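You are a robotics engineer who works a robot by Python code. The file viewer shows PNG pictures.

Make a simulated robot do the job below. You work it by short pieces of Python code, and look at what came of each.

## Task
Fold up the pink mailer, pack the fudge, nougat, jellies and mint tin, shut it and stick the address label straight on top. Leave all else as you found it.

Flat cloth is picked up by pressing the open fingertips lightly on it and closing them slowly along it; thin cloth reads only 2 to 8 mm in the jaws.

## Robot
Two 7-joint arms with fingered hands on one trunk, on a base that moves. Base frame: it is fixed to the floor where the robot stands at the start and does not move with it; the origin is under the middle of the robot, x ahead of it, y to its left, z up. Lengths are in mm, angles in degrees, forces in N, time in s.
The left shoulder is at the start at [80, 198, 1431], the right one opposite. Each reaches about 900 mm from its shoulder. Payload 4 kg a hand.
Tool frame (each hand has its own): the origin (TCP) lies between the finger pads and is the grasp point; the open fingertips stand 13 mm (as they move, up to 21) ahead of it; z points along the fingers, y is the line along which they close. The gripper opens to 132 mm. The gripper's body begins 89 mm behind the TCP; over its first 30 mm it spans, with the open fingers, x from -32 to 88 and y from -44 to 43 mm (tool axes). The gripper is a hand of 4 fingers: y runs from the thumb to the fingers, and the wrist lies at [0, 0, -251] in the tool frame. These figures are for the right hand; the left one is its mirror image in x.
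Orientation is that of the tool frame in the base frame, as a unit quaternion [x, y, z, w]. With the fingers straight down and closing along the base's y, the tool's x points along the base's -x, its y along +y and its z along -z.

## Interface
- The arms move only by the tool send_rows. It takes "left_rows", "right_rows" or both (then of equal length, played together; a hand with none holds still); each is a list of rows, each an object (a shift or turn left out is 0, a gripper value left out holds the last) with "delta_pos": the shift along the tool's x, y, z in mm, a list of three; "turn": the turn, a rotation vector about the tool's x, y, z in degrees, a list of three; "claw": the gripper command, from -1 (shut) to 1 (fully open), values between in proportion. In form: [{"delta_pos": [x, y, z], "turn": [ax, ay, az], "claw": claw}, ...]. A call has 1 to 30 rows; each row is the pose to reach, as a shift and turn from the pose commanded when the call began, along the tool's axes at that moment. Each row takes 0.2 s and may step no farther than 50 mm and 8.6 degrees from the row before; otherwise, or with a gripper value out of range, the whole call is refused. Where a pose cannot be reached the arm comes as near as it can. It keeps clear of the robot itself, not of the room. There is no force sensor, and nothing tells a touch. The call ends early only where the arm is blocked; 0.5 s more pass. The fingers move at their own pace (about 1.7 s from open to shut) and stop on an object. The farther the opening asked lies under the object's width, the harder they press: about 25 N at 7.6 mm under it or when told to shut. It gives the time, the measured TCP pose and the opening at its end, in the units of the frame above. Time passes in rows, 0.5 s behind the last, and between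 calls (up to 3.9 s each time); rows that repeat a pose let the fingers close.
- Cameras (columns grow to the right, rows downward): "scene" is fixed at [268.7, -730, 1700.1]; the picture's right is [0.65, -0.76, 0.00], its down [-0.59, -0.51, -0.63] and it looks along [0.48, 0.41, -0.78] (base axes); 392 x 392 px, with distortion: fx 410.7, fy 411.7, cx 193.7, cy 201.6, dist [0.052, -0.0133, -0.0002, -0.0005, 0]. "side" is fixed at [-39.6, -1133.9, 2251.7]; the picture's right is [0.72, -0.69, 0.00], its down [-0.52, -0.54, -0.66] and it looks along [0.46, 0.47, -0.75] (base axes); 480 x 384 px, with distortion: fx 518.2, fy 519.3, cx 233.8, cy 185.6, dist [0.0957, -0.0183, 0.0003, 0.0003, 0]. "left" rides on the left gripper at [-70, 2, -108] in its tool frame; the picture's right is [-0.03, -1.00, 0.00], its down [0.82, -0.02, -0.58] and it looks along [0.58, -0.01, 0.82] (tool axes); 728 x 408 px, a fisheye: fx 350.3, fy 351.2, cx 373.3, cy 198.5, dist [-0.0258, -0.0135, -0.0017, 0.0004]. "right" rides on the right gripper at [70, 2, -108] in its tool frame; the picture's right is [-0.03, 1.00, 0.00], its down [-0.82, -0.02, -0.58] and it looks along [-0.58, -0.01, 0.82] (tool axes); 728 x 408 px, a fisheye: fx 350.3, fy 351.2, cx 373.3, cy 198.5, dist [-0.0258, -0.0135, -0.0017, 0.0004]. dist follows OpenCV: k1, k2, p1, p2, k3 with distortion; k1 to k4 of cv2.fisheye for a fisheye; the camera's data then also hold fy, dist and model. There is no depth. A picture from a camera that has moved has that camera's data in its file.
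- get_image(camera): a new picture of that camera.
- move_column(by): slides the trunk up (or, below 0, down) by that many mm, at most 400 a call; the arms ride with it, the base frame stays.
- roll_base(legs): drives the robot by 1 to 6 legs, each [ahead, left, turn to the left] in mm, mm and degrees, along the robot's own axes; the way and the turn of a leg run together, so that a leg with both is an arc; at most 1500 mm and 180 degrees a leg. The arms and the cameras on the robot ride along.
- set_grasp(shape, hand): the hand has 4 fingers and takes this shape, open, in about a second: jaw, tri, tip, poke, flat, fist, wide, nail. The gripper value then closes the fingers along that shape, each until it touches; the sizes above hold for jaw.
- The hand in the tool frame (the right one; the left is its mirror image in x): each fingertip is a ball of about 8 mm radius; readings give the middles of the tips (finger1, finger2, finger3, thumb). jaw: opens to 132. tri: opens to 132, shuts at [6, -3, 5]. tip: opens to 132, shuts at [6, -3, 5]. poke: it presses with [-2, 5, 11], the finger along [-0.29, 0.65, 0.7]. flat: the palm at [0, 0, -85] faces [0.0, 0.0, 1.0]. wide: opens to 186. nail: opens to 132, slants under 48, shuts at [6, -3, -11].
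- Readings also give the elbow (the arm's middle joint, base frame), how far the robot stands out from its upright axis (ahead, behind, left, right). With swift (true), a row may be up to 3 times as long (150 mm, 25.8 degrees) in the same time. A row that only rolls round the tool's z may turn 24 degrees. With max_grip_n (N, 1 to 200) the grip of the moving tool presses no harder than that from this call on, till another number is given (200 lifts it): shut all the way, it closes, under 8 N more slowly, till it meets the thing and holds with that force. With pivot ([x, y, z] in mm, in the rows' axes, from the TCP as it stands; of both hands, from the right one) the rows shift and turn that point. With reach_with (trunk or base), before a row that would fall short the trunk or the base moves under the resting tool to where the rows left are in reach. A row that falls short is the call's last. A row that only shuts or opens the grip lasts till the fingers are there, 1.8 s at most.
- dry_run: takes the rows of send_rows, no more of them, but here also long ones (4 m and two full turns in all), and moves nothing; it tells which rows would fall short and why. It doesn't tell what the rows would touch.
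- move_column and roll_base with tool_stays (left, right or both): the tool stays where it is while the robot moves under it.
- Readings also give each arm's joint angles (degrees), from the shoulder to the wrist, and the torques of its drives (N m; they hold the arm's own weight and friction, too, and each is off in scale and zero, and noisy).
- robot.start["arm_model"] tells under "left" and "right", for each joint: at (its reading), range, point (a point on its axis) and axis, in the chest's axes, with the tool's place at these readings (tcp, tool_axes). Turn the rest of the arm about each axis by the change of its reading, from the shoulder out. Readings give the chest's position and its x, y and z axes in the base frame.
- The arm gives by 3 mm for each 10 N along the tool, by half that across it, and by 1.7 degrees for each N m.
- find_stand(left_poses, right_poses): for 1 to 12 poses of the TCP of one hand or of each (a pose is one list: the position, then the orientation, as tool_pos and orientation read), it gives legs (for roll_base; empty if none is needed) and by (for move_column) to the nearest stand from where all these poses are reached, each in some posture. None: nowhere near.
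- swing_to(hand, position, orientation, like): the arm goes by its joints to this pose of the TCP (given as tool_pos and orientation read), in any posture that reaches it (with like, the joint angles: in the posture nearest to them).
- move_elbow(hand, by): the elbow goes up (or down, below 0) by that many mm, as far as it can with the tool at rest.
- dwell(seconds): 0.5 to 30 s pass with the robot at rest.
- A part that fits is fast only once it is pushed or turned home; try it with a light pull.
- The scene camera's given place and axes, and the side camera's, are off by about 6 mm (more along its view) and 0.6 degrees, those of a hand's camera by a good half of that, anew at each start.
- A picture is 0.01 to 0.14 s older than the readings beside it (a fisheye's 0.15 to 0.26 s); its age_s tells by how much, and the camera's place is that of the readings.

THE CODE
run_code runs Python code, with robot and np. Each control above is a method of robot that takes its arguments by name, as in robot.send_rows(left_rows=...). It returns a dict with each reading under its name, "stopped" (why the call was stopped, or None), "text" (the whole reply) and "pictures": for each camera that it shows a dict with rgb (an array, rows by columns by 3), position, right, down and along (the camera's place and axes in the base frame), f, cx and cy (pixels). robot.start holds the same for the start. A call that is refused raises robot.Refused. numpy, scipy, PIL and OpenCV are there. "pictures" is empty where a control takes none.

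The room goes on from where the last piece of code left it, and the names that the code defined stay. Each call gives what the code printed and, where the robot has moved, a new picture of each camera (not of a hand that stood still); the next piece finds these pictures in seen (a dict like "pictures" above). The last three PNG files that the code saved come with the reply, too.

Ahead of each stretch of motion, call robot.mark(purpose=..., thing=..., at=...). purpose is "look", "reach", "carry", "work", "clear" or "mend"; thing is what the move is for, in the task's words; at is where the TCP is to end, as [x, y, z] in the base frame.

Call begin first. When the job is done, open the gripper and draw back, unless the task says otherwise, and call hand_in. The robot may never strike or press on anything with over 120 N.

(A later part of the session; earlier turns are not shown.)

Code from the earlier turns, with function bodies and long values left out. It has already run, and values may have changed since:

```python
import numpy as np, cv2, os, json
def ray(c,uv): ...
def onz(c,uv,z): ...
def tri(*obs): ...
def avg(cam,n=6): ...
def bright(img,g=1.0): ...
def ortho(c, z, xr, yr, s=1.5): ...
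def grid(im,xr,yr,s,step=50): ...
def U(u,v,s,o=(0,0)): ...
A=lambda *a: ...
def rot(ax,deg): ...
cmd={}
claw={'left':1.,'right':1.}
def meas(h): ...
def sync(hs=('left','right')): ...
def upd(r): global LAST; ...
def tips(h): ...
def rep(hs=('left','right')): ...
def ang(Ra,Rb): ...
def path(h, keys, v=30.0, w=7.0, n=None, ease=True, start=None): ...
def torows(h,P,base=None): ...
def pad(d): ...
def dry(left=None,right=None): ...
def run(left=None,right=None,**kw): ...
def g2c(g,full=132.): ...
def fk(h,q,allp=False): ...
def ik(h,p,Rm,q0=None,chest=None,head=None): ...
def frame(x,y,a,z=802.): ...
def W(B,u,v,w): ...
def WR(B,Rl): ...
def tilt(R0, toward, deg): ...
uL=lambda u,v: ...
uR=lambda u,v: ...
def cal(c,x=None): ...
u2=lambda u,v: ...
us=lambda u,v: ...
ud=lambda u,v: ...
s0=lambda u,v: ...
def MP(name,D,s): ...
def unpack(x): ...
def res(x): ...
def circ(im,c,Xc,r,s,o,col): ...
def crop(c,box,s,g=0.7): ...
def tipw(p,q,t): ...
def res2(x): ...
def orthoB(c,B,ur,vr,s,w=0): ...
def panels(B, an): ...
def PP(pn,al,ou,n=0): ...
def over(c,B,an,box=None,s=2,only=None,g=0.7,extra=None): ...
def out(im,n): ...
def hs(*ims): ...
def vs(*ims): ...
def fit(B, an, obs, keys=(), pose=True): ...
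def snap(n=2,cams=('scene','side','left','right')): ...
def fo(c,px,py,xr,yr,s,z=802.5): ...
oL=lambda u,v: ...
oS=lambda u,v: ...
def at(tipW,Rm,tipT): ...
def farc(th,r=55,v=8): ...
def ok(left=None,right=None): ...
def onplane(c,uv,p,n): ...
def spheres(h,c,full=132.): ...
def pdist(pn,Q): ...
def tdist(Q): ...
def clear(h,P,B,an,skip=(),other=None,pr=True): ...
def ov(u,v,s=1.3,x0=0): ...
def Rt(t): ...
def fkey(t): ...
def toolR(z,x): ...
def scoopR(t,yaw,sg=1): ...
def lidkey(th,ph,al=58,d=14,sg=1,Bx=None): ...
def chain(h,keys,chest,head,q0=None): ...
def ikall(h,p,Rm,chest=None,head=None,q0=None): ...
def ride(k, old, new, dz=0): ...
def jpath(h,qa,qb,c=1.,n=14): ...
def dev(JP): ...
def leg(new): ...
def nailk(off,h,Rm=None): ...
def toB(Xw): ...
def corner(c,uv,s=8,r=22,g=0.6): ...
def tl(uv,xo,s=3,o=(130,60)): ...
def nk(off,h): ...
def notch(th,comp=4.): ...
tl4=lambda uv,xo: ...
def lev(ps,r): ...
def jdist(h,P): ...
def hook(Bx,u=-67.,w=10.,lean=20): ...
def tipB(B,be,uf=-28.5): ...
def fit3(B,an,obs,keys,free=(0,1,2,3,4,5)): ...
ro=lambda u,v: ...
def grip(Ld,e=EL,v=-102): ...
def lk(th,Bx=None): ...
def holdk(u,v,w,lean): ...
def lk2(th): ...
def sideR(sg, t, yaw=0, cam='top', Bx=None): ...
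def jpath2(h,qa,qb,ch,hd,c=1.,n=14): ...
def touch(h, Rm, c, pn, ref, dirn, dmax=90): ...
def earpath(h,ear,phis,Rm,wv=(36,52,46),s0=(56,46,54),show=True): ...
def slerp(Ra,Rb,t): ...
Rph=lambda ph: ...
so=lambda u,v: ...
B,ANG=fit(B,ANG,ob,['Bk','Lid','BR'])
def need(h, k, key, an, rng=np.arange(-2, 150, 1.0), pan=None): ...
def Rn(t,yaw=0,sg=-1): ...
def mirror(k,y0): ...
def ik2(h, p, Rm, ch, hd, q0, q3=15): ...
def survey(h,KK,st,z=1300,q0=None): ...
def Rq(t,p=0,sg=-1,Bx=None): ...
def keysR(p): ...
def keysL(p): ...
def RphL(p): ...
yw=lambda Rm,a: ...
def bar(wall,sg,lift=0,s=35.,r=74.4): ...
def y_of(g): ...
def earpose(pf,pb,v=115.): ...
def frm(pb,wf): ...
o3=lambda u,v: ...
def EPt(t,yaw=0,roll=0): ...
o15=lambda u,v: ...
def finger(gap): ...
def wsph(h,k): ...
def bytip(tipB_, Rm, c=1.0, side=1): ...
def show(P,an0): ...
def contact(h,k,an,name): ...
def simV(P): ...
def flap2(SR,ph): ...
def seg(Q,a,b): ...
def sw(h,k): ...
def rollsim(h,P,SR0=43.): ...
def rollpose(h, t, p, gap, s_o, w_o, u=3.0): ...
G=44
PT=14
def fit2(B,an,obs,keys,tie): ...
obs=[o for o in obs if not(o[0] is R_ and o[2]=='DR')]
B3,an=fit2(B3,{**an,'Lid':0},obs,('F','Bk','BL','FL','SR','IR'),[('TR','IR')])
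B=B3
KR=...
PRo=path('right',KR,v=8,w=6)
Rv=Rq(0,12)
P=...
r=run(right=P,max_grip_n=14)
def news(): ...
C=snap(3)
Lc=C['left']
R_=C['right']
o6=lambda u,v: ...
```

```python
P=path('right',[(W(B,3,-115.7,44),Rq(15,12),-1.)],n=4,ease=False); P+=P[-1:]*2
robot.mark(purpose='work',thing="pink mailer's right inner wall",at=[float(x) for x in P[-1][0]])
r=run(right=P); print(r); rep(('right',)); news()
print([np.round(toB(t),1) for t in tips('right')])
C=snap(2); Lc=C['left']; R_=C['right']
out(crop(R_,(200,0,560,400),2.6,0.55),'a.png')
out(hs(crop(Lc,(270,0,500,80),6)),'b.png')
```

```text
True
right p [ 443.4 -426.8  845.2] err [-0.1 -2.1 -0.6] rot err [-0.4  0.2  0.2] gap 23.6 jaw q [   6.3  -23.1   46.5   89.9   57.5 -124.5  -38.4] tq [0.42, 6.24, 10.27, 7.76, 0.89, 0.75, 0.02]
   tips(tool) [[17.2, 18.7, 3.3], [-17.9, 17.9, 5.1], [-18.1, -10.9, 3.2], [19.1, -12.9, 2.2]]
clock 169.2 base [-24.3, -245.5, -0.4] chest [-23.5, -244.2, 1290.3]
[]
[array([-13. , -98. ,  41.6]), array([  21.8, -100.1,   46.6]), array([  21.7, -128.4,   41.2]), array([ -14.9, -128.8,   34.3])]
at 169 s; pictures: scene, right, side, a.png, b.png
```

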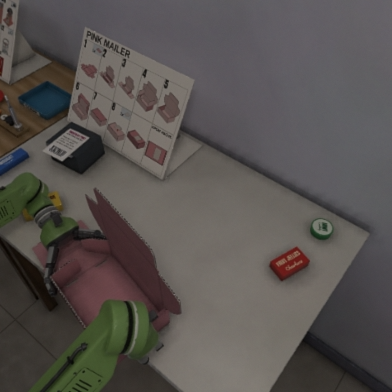

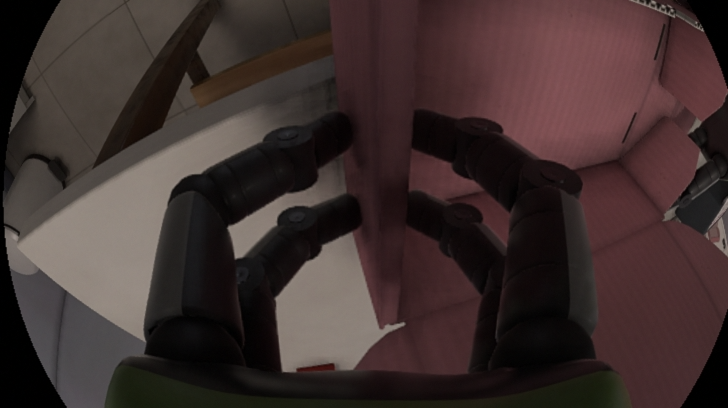

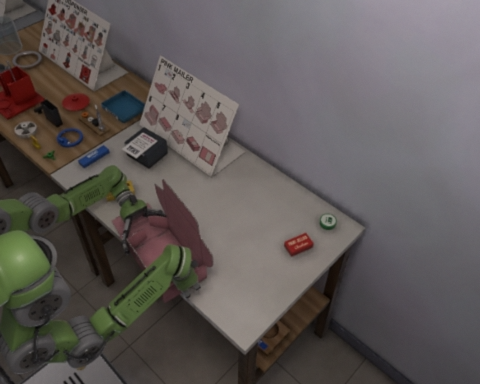

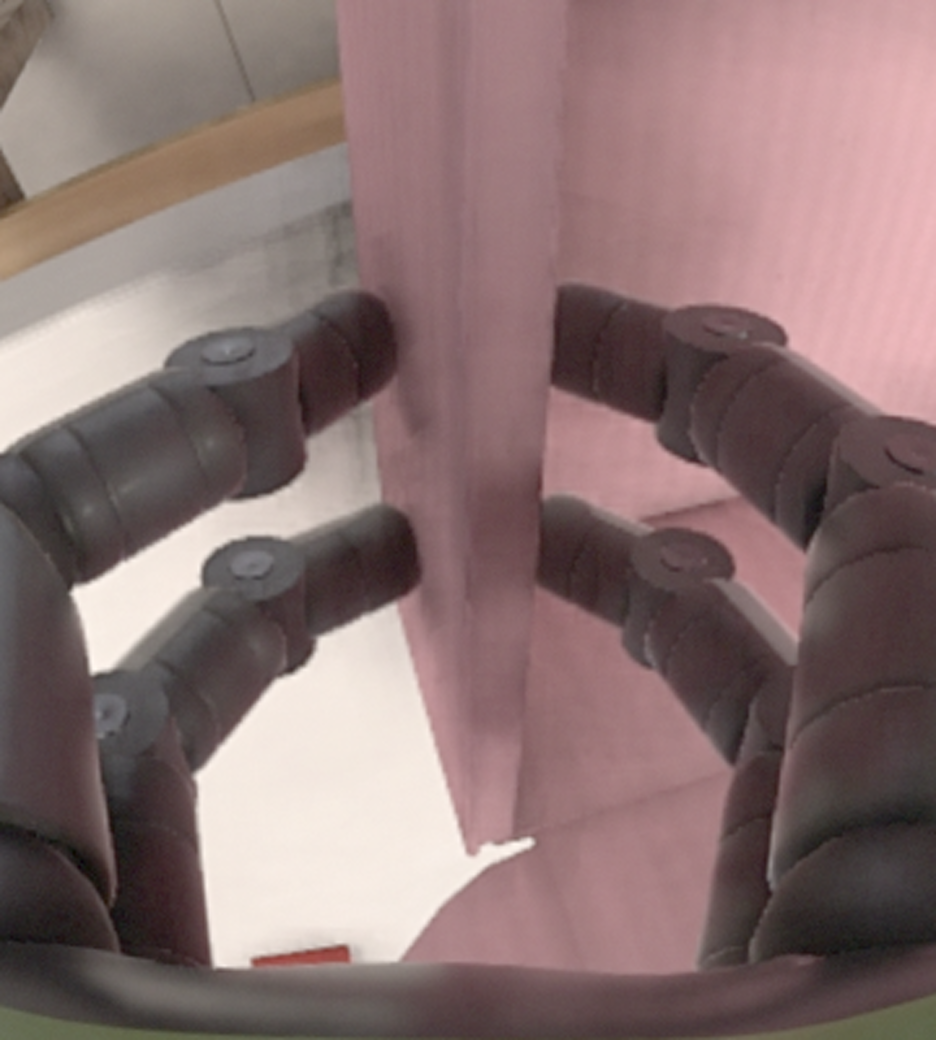

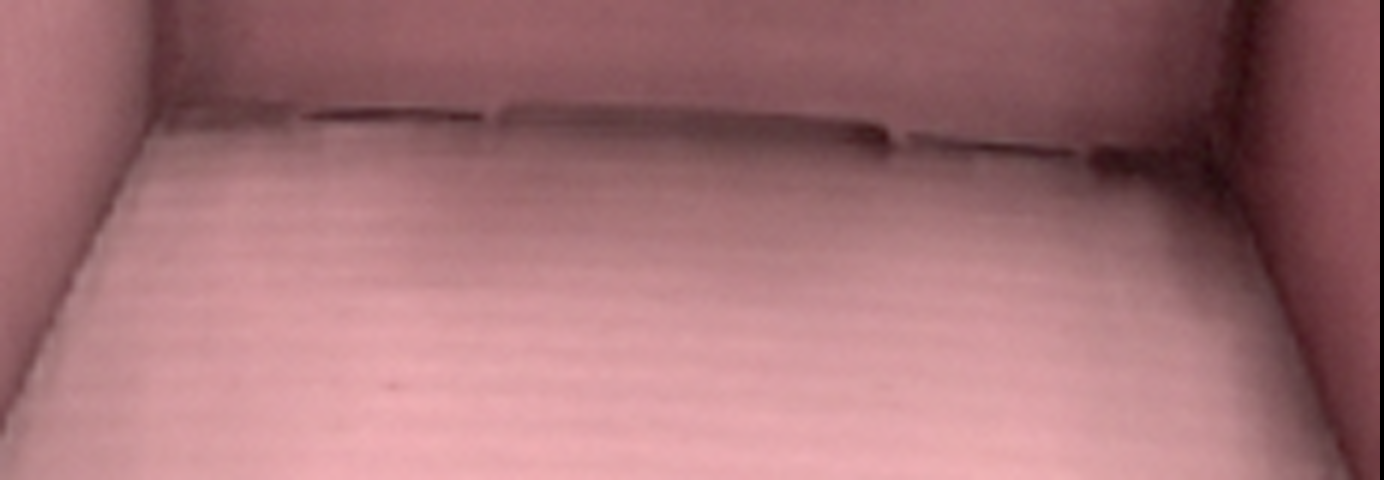

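```python
P=path('right',[(W(B,3,-115.7,44),Rq(19,12),-1.)],n=2,ease=False); P+=P[-1:]*2
r=run(right=P,max_grip_n=26); print(r); rep(('right',)); news()
print([np.round(toB(t),1) for t in tips('right')])
C=snap(2); Lc=C['left']; R_=C['right']
out(crop(R_,(200,0,560,400),2.6,0.55),'a.png')
out(hs(crop(Lc,(270,0,500,80),6)),'b.png')
```

```text
True
right p [ 442.7 -426.9  845.6] err [-0.8 -2.2 -0.2] rot err [-0.5  0.2 -0. ] gap 20.3 jaw q [   9.1  -23.3   46.3   89.5   61.4 -123.7  -40.3] tq [-0.51, 6.77, 10.41, 7.68, 1.34, 0.99, 0.04]
   tips(tool) [[18.1, 10.2, 1.2], [-18.2, 12.7, 1.8], [-18.1, -7.6, 2.5], [18.3, -9.8, 1.6]]
clock 170.0 base [-24.3, -245.6, -0.4] chest [-21.6, -245.2, 1290.5]
[]
[array([ -14.9, -106.8,   42.4]), array([  20.8, -106.6,   49.7]), array([  20.8, -125.6,   42.6]), array([ -15. , -125.6,   35.7])]
at 170 s; pictures: scene, right, side, a.png, b.png
```

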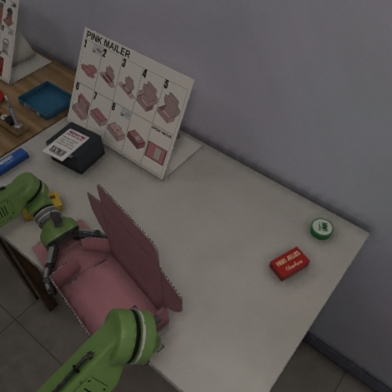

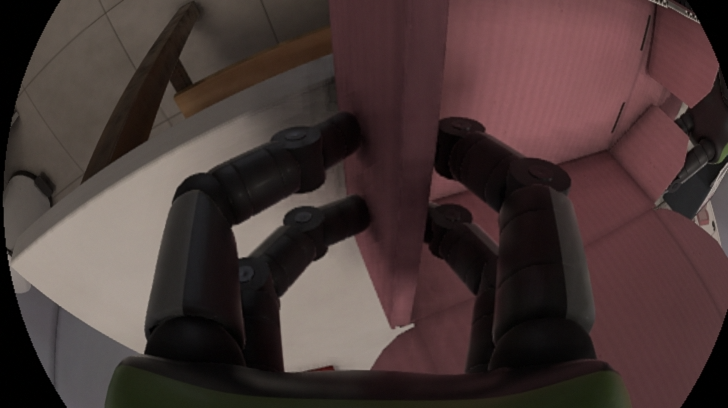

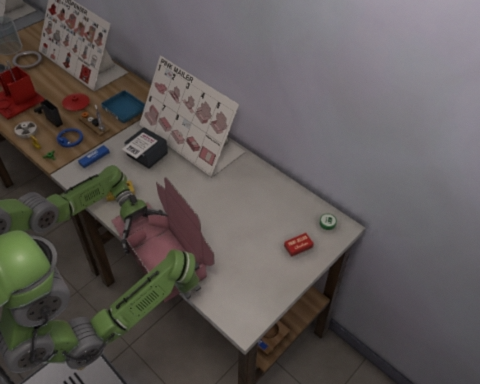

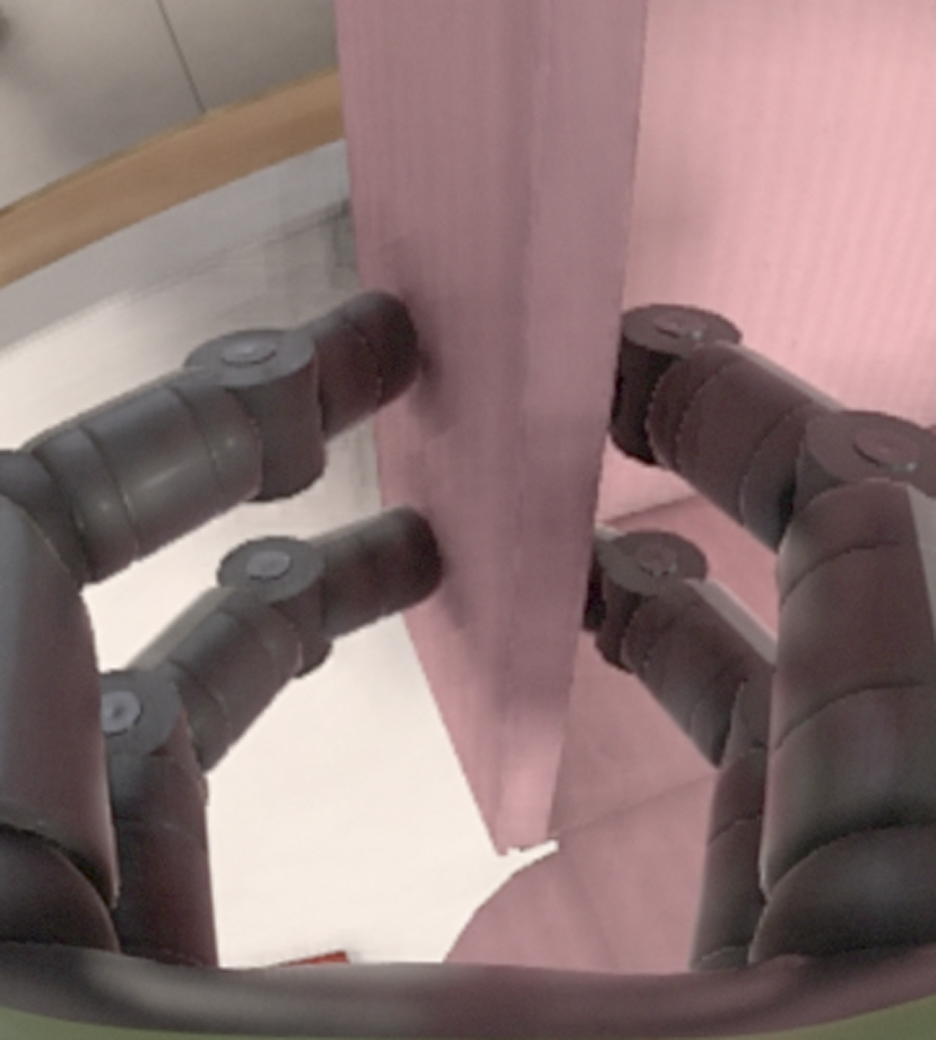

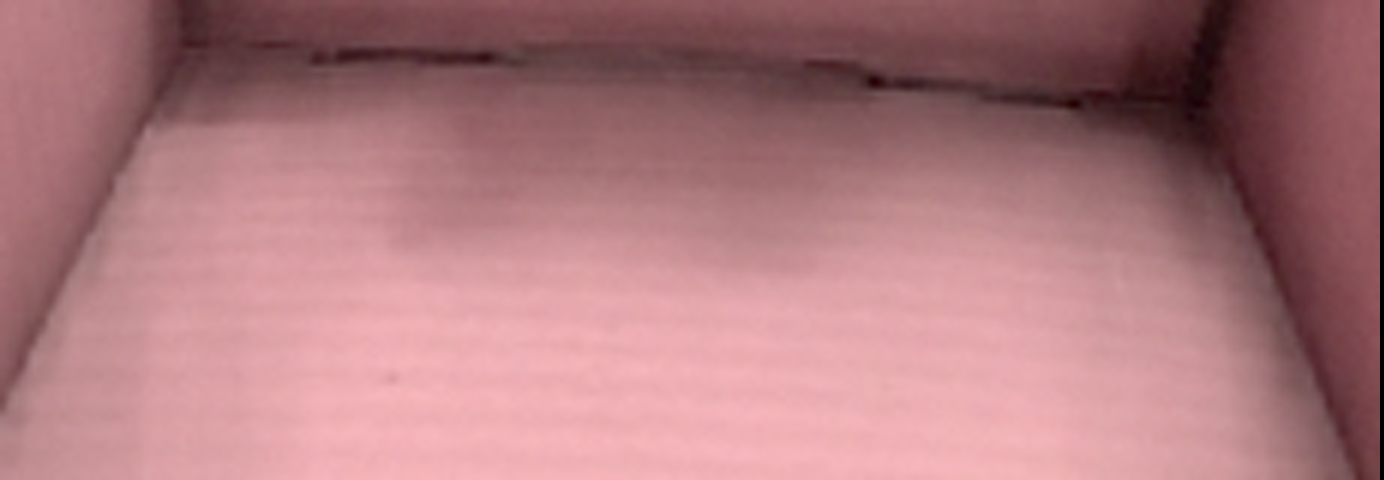

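```python
P=path('right',[(W(B,3,-114.5,41),Rq(5,12),-1.),(W(B,3,-114,37),Rq(-6,12),-1.)],n=6,ease=False); P+=P[-1:]
r=run(right=P); print(r); rep(); news()
print([np.round(toB(t),1) for t in tips('right')])
C=snap(3); Lc=C['left']; R_=C['right']
out(crop(R_,(200,0,560,400),2.6,0.55),'a.png')
out(hs(crop(Lc,(270,0,500,80),6)),'b.png')
out(hs(over(C['scene'],B,ANG,(0,170,220,392),s=3.5),over(C['side'],B,ANG,(90,170,260,344),s=4)),'c.png')
```

```text
True
left p [ 474.6 -210.2  830.3] err [ 2.1  1.4 -0.4] rot err [-0.1  0.1  0.1] gap 162.9 wide q [   9.4    9.7   30.4   37.   111.8 -125.8   26.4] tq [0.26, 11.94, 7.02, 3.28, 1.42, 0.46, 0.08]
   tips(tool) [[-18.6, 89.6, -4.8], [18.3, 88.3, -3.9], [17.8, -88.5, -3.5], [-18.4, -90.3, -5.9]]
right p [ 445.1 -423.3  842.1] err [ 1.4 -0.3  3.3] rot err [ 0.2  0.1 -0.5] gap 19.4 jaw q [  -8.7  -19.7   46.5   87.1   38.2 -130.8  -28.1] tq [-0.81, 5.47, 7.86, 4.95, 0.84, 0.3, -0.19]
   tips(tool) [[18.1, 10.6, -0.2], [-17.6, 8.3, 0.5], [-17.7, -10.2, 3.1], [18.3, -9.8, 1.6]]
clock 171.8 base [-24.4, -245.5, -0.4] chest [-23.0, -244.4, 1287.5]
[]
[array([ -13.3, -103.7,   35.7]), array([  21.8, -105.6,   42.6]), array([  22.3, -124.3,   42. ]), array([ -13.3, -124.2,   36. ])]
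at 172 s; pictures: scene, right, side, a.png, b.png, c.png
```

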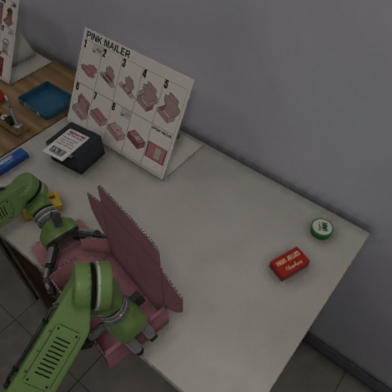

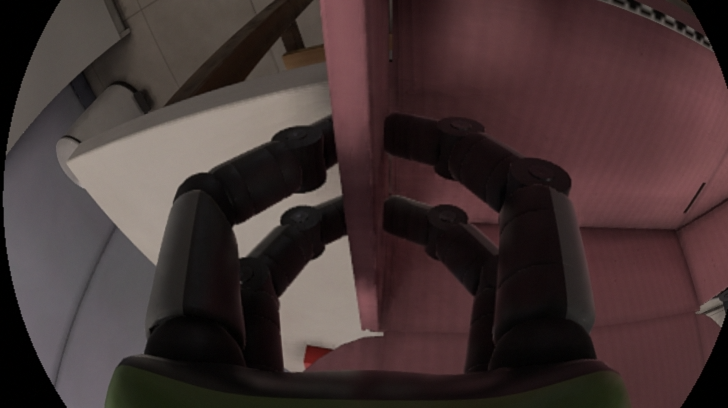

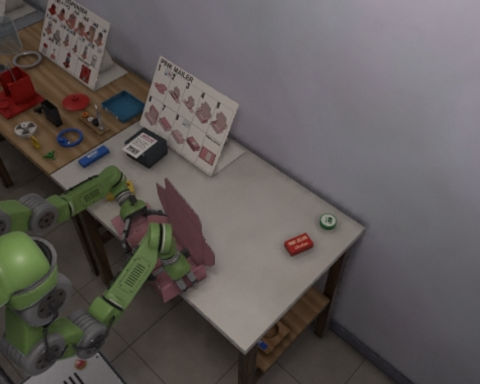

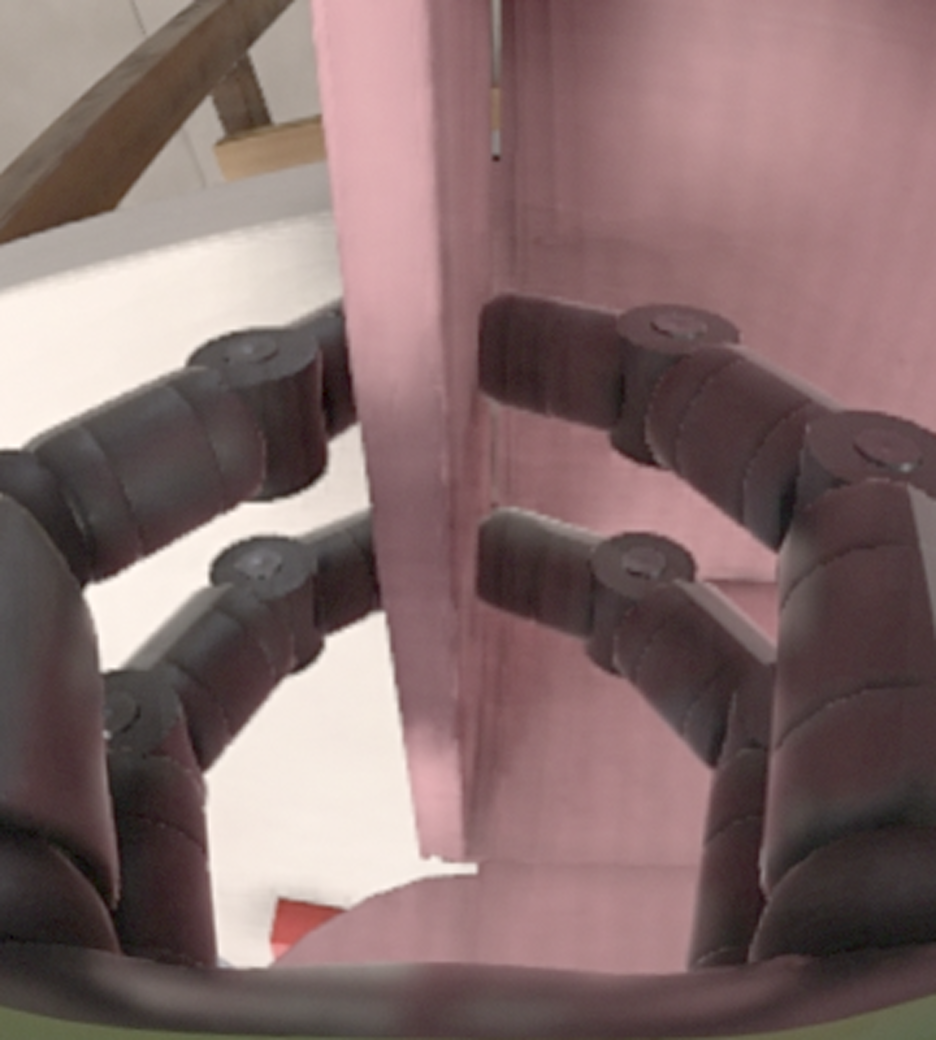

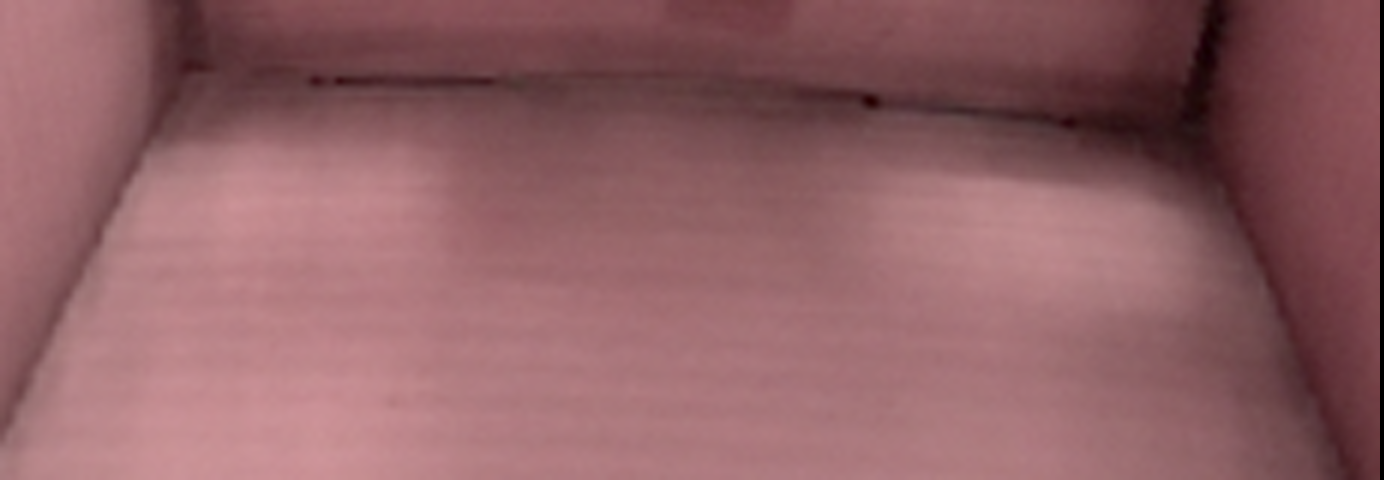

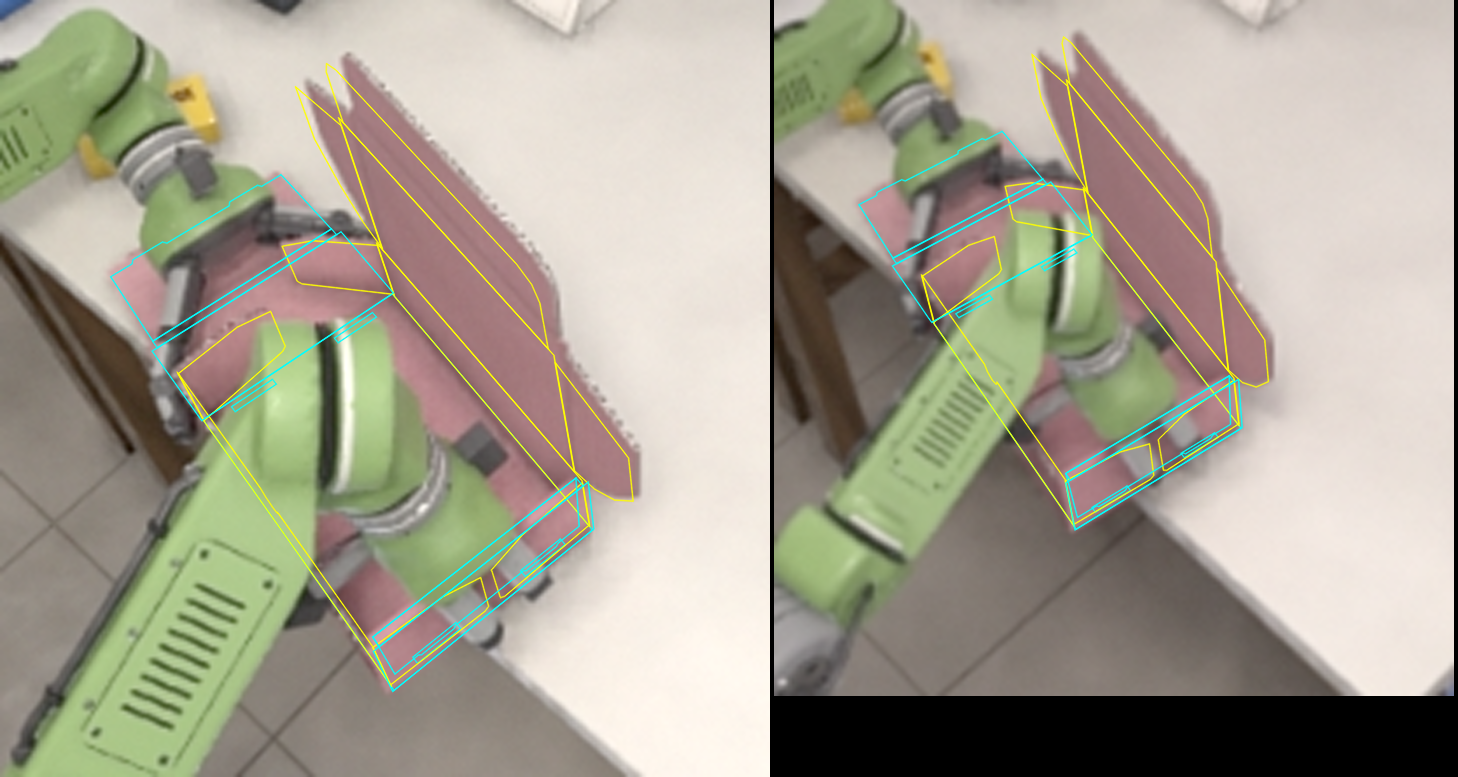

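```python
ANG.update(Bk=89.5,F=89)
print([np.round(toB(t),1) for t in tips('left')],toB(cmd['left'][0]))
RE=EPt(72,0); c44=g2c(44,186); c0=claw['left']
P1=path('left',[(W(B,0,131,31),RE,c0)],v=12,ease=False)
P2=[(W(B,0,133,31),RE,c44)]*2
P3=path('left',[(W(B,0,128,30),RE,c44)],n=4,start=P2[-1],ease=False)
P4=path('left',[(W(B,0,88,30),RE,c44)],v=12,start=P3[-1])
for k in P1+[(P2[0][0],RE,g2c(g,186)) for g in(150,130,100,70,44)]+P4:
    nb=need('left',k,'BL',ANG,np.arange(10,150,2.),('BL',)); nf=need('left',k,'FL',ANG,np.arange(60,150,2.),('FL',))
    print(np.round(toB(k[0])),round((k[2]+1)*93),nb,nf,clear('left',[k],B,ANG,skip=('BL','FL'),pr=False))
print(ok(left=P1+P2+P3+P4))
```

```text
[array([ 89.8, 102.3,  47.5]), array([ 88.1, 113.3,  12.3]), array([-88.6, 107.4,  12.9]), array([-90. ,  97.9,  48. ])] [-1.6 99.3 28.9]
[ -1. 110.  30.] 163 (np.float64(148.0), 'BL', 51, -7) (np.float64(130.0), 'FL', 53, -9) ['Bk:-2']
[ -1. 120.  30.] 163 (np.float64(28.0), 'BL', 65, 55) None ['Bk:2']
[ -0. 131.  31.] 163 (np.float64(22.0), 'BL', 64, 60) None ['F:9']
[ -0. 133.  31.] 150 (np.float64(22.0), 'BL', 62, 54) None ['F:4']
[ -0. 133.  31.] 130 (np.float64(148.0), 'BL', 47, -4) (np.float64(148.0), 'FL', 47, -4) ['Bk:0']
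[ -0. 133.  31.] 100 (np.float64(98.0), 'BL', 46, 18) (np.float64(98.0), 'FL', 46, 18) ['SL:4']
[ -0. 133.  31.] 70 (np.float64(94.0), 'BL', 46, 33) (np.float64(94.0), 'FL', 46, 34) ['SL:4']
[ -0. 133.  31.] 44 (np.float64(92.0), 'BL', 46, 47) (np.float64(92.0), 'FL', 46, 47) ['SL:4']
[ -0. 120.  30.] 44 (np.float64(108.0), 'BL', 45, 46) (np.float64(108.0), 'FL', 45, 46) ['SL:3']
[  0. 108.  30.] 44 (np.float64(122.0), 'BL', 45, 49) (np.float64(122.0), 'FL', 45, 49) ['base:3']
[-0. 96. 30.] 44 (np.float64(132.0), 'BL', 45, 55) (np.float64(132.0), 'FL', 45, 55) ['base:3']
[-0. 88. 30.] 44 (np.float64(138.0), 'BL', 45, 59) (np.float64(138.0), 'FL', 45, 59) ['base:3']
every row is in reach
at 172 s; pictures: scene, side
```

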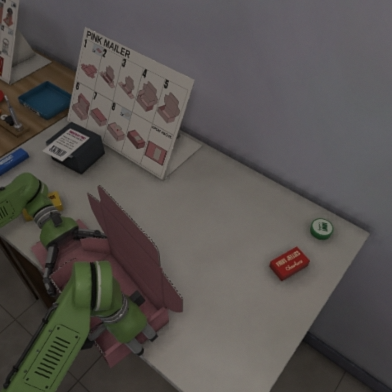

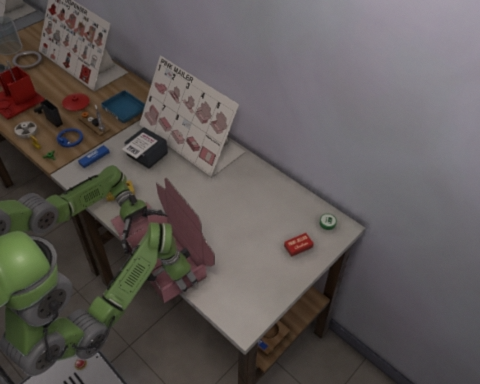

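```python
P1=path('left',[(W(B,0,140,35),RE,c0)],v=14,ease=False)
P2=[(W(B,0,140,35),RE,c44)]
P4=path('left',[(W(B,0,86,33),RE,c44)],v=14,start=P2[-1])
robot.mark(purpose='work',thing="pink mailer's left ears",at=[float(x) for x in P4[-1][0]])
r=run(left=P1+P2); print(r); rep(('left',))
C=snap(1); Lc=C['left']
out(over(Lc,B,{**ANG,'BL':85,'FL':85},s=1.5),'b.png')
```

```text
True
left p [ 482.7 -171.4  837.5] err [2.2 0.3 0.7] rot err [0.1 0.3 0.3] gap 71.5 wide q [  13.8   16.4   28.1   30.2  115.2 -133.6   27.3] tq [0.91, 12.87, 6.74, 3.29, 1.12, 0.32, 0.06]
   tips(tool) [[-18.4, 70.3, 4.7], [18.1, 57.2, 5.6], [18.4, -30.0, 4.9], [-17.7, -35.8, 5.5]]
clock 175.3 base [-24.3, -245.6, -0.4] chest [-22.9, -244.7, 1287.5]
at 176 s; pictures: scene, left, side, b.png
```

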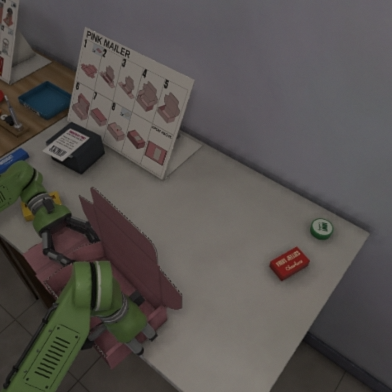

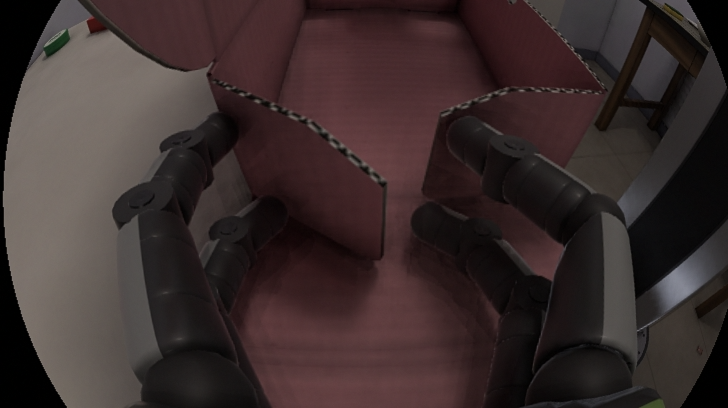

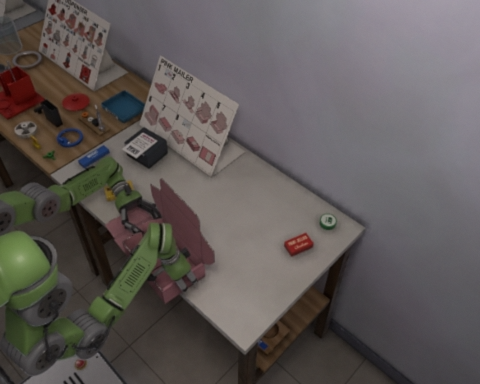

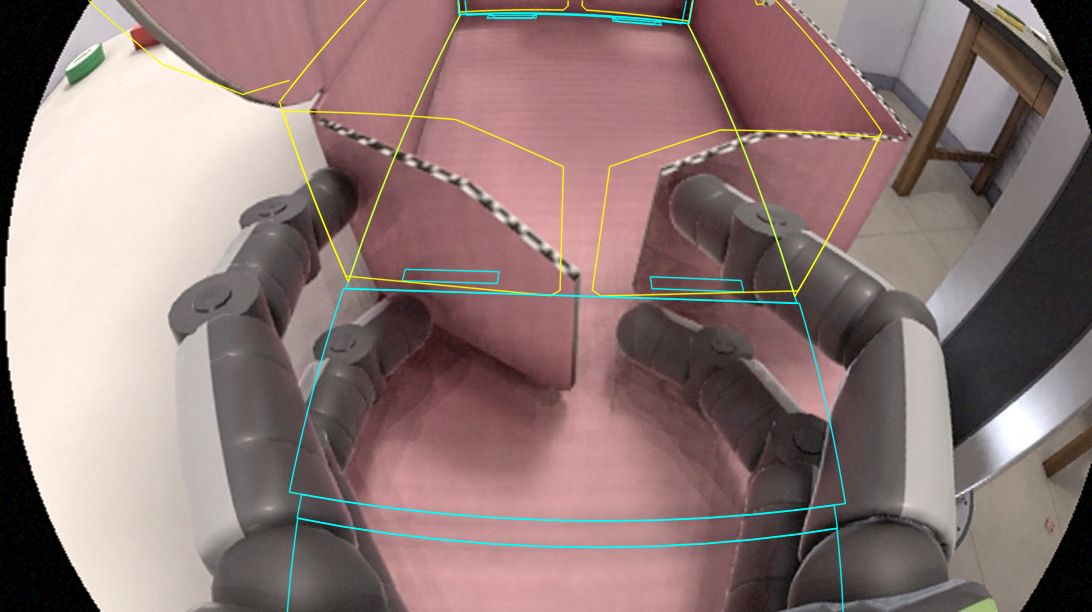

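```python
C=snap(2); Lc=C['left']; R_=C['right']; sc=C['scene']
obs=[(Lc,o15(664,169),'FL',53,72),(Lc,o15(760,133),'FL',65,47),(Lc,o15(635,287),'FL',6,72),(Lc,o15(908,136),'F',115,70.5),(Lc,o15(314,114),'Bk',115,71.5),(Lc,o15(576,384),'BL',6,72),(Lc,o15(578,272),'BL',53,72),(Lc,o15(465,180),'BL',65,47),(Lc,o15(462,14),'Bk',-110,0),(Lc,o15(687,19),'F',-110,0)]
B3,an=fit(B,{**ANG,'BL':66,'FL':82},obs,('F','Bk','BL','FL'))
out(over(Lc,B3,an,s=1.5),'b.png')
out(hs(over(C['scene'],B3,an,(0,170,220,392),s=3.5),over(C['side'],B3,an,(90,170,260,344),s=4)),'a.png')
out(over(R_,B3,an,s=1.3),'c.png')
```

```text
fit [ 450.4 -307.9   -6.1] {'F': 90.8, 'Bk': 87.6, 'BL': 57.4, 'FL': 87.8} res [4.  1.  0.7 3.  4.9 2.2 1.1 0.5 4.4 5.9]
at 176 s; pictures: b.png, a.png, c.png
```

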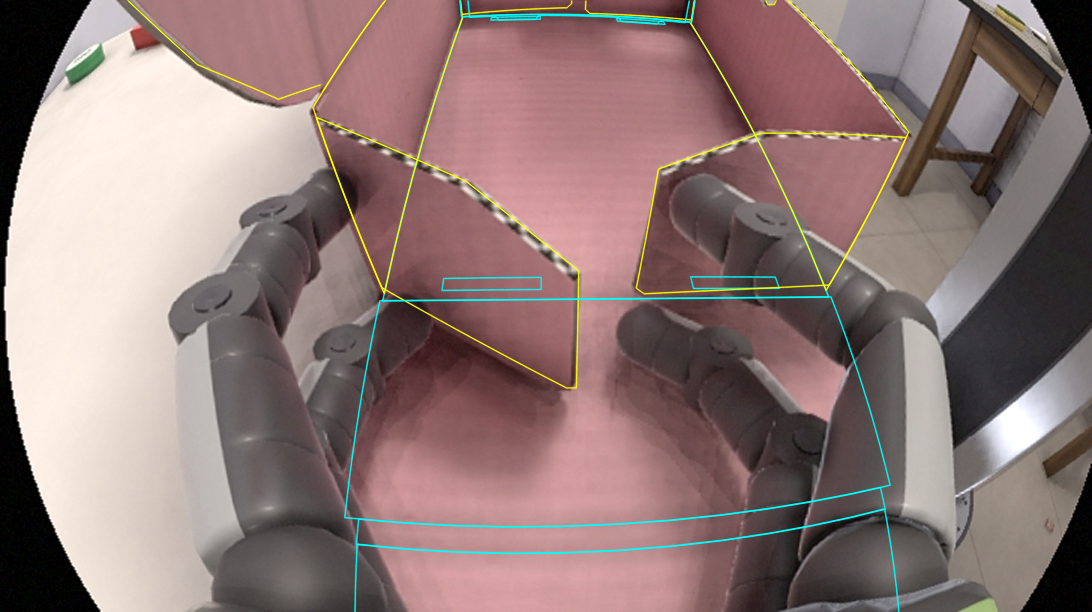

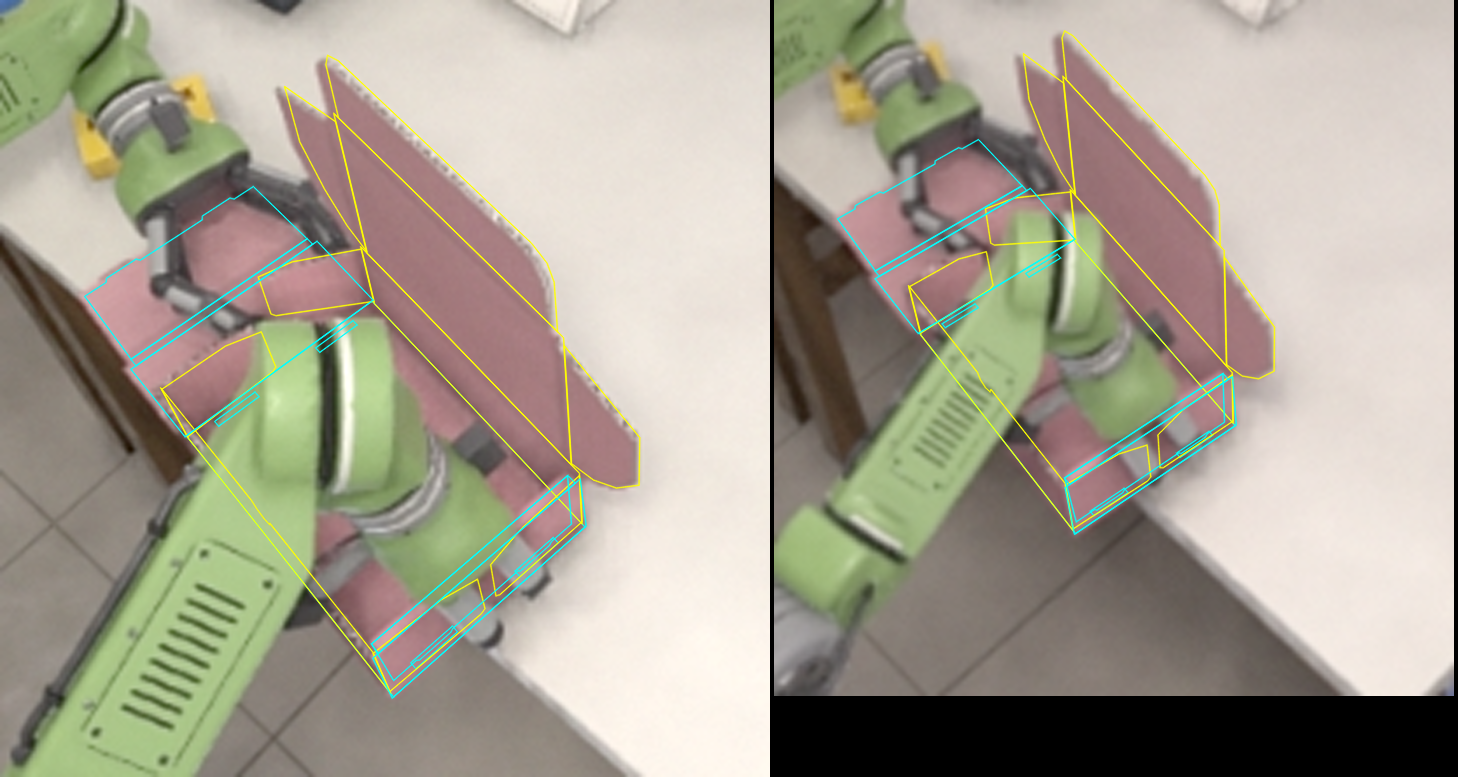

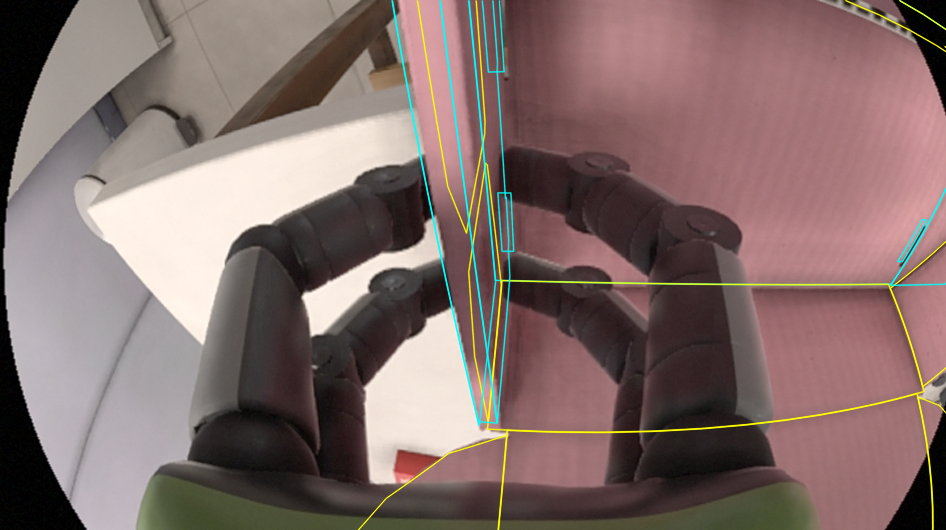

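```python
B=frame(451.5,-308.5,-6.4,801.8); ANG.update(BL=57,FL=82)
RE=EPt(72,0); c38=g2c(40,186)
P=[(W(B,11,146,35),slerp(cmd['left'][1],RE,.5),c38),(W(B,2,147,35),RE,c38),(W(B,0,143,35),RE,c38),(W(B,0,137,35),RE,c38),(W(B,0,128,34),RE,c38)]
robot.mark(purpose='work',thing="pink mailer's left ears",at=[float(x) for x in W(B,0,86,33)])
r=run(left=P,max_grip_n=25); print(r); rep(('left',))
C=snap(1); Lc=C['left']
out(over(Lc,B,{**ANG,'BL':95,'FL':95},s=1.5),'b.png')
```

```text
True
left p [ 470.4 -172.5  839.5] err [4.6 8.8 3.7] rot err [-0.2  0.4  2. ] gap 43.7 wide q [  14.8    6.6   34.3   36.7  115.3 -130.6   29.4] tq [-8.97, 5.65, 4.13, 2.27, 1.36, -0.95, -0.32]
   tips(tool) [[-18.2, 29.7, 3.6], [18.7, 27.2, 4.5], [17.9, -33.3, 5.3], [-18.0, -29.8, 5.1]]
clock 177.3 base [-24.3, -245.5, -0.4] chest [-23.5, -243.9, 1287.5]
at 177 s; pictures: scene, right, left, side, b.png
```

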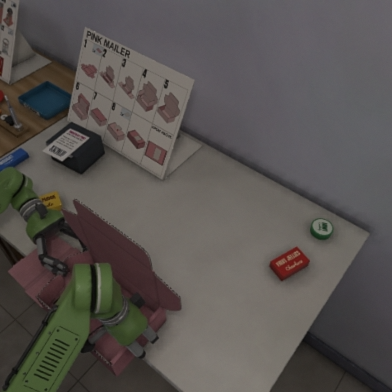

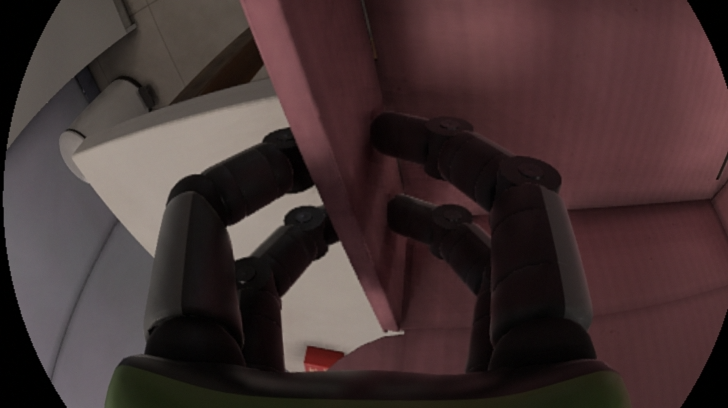

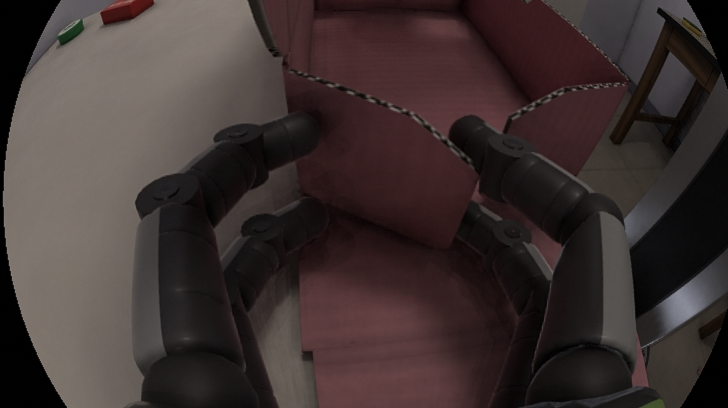

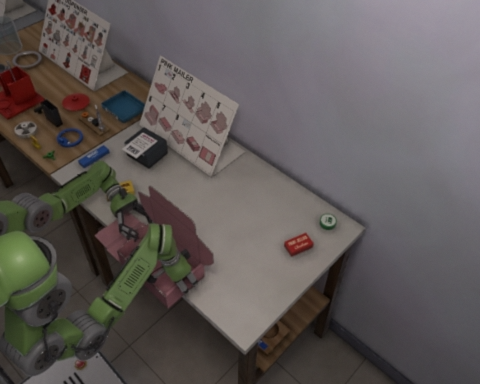

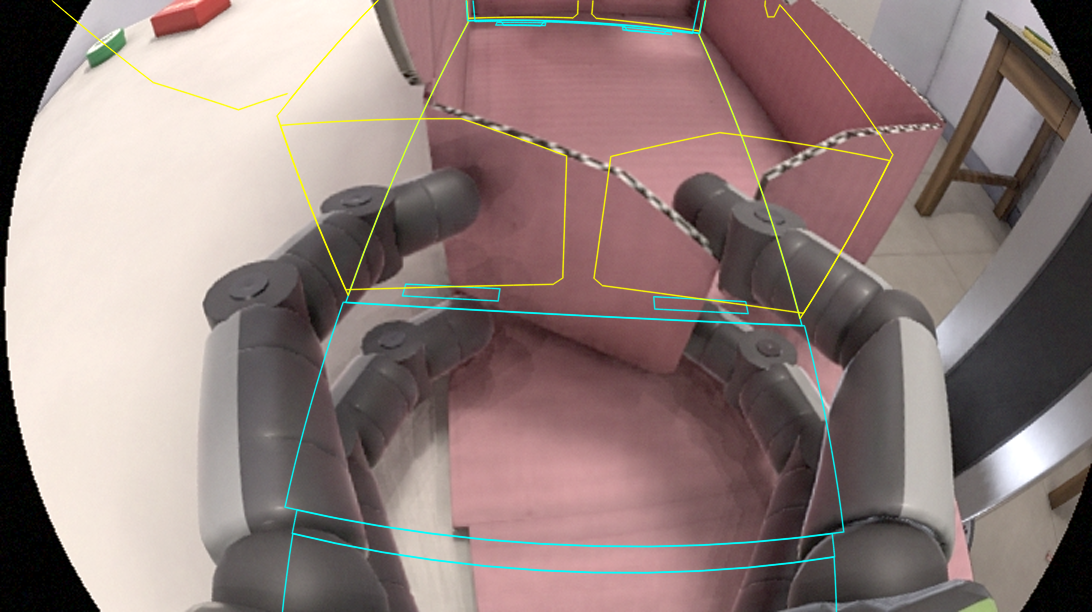

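```python
k=(cmd['left'][0]-cmd['left'][1][:,2]*22+A(3,0,-3),cmd['left'][1],claw['left'])
robot.mark(purpose='mend',thing="pink mailer's left back ear",at=[float(x) for x in k[0]])
r=run(left=path('left',[k],n=2,ease=False)); rep()
C=snap(2); Lc=C['left']; R_=C['right']; sc=C['scene']
out(crop(Lc,(0,0,728,408),1.5),'b.png')
out(hs(crop(sc,(0,170,220,392),3.5),crop(C['side'],(90,170,260,344),4)),'a.png')
out(crop(R_,(0,0,728,408),1.5),'c.png')
```

```text
left p [ 470.9 -159.8  840.3] err [-0.2  0.7  0.7] rot err [-0.2  0.2  0.3] gap 35.9 wide q [  16.1    9.5   33.4   33.7  116.7 -134.4   29.8] tq [0.0, 10.76, 6.63, 2.99, 0.99, -0.14, 0.07]
   tips(tool) [[-17.8, 19.1, 5.5], [18.7, 27.2, 4.5], [17.6, -25.4, 3.2], [-17.6, -25.4, 5.2]]
right p [ 443.9 -424.4  841.1] err [ 0.2 -1.4  2.3] rot err [-0.1 -0.1  1. ] gap 20.5 jaw q [  -8.7  -19.8   46.3   87.6   38.2 -130.8  -29.6] tq [0.35, 6.37, 8.35, 6.07, 0.59, 1.21, 0.51]
   tips(tool) [[18.0, 4.6, -1.2], [-18.1, 11.6, 1.0], [-17.5, -7.8, 2.2], [17.8, -14.9, 2.3]]
clock 178.2 base [-24.4, -245.6, -0.4] chest [-23.0, -244.5, 1287.5]
at 179 s; pictures: scene, right, left, side, b.png, a.png, c.png
```

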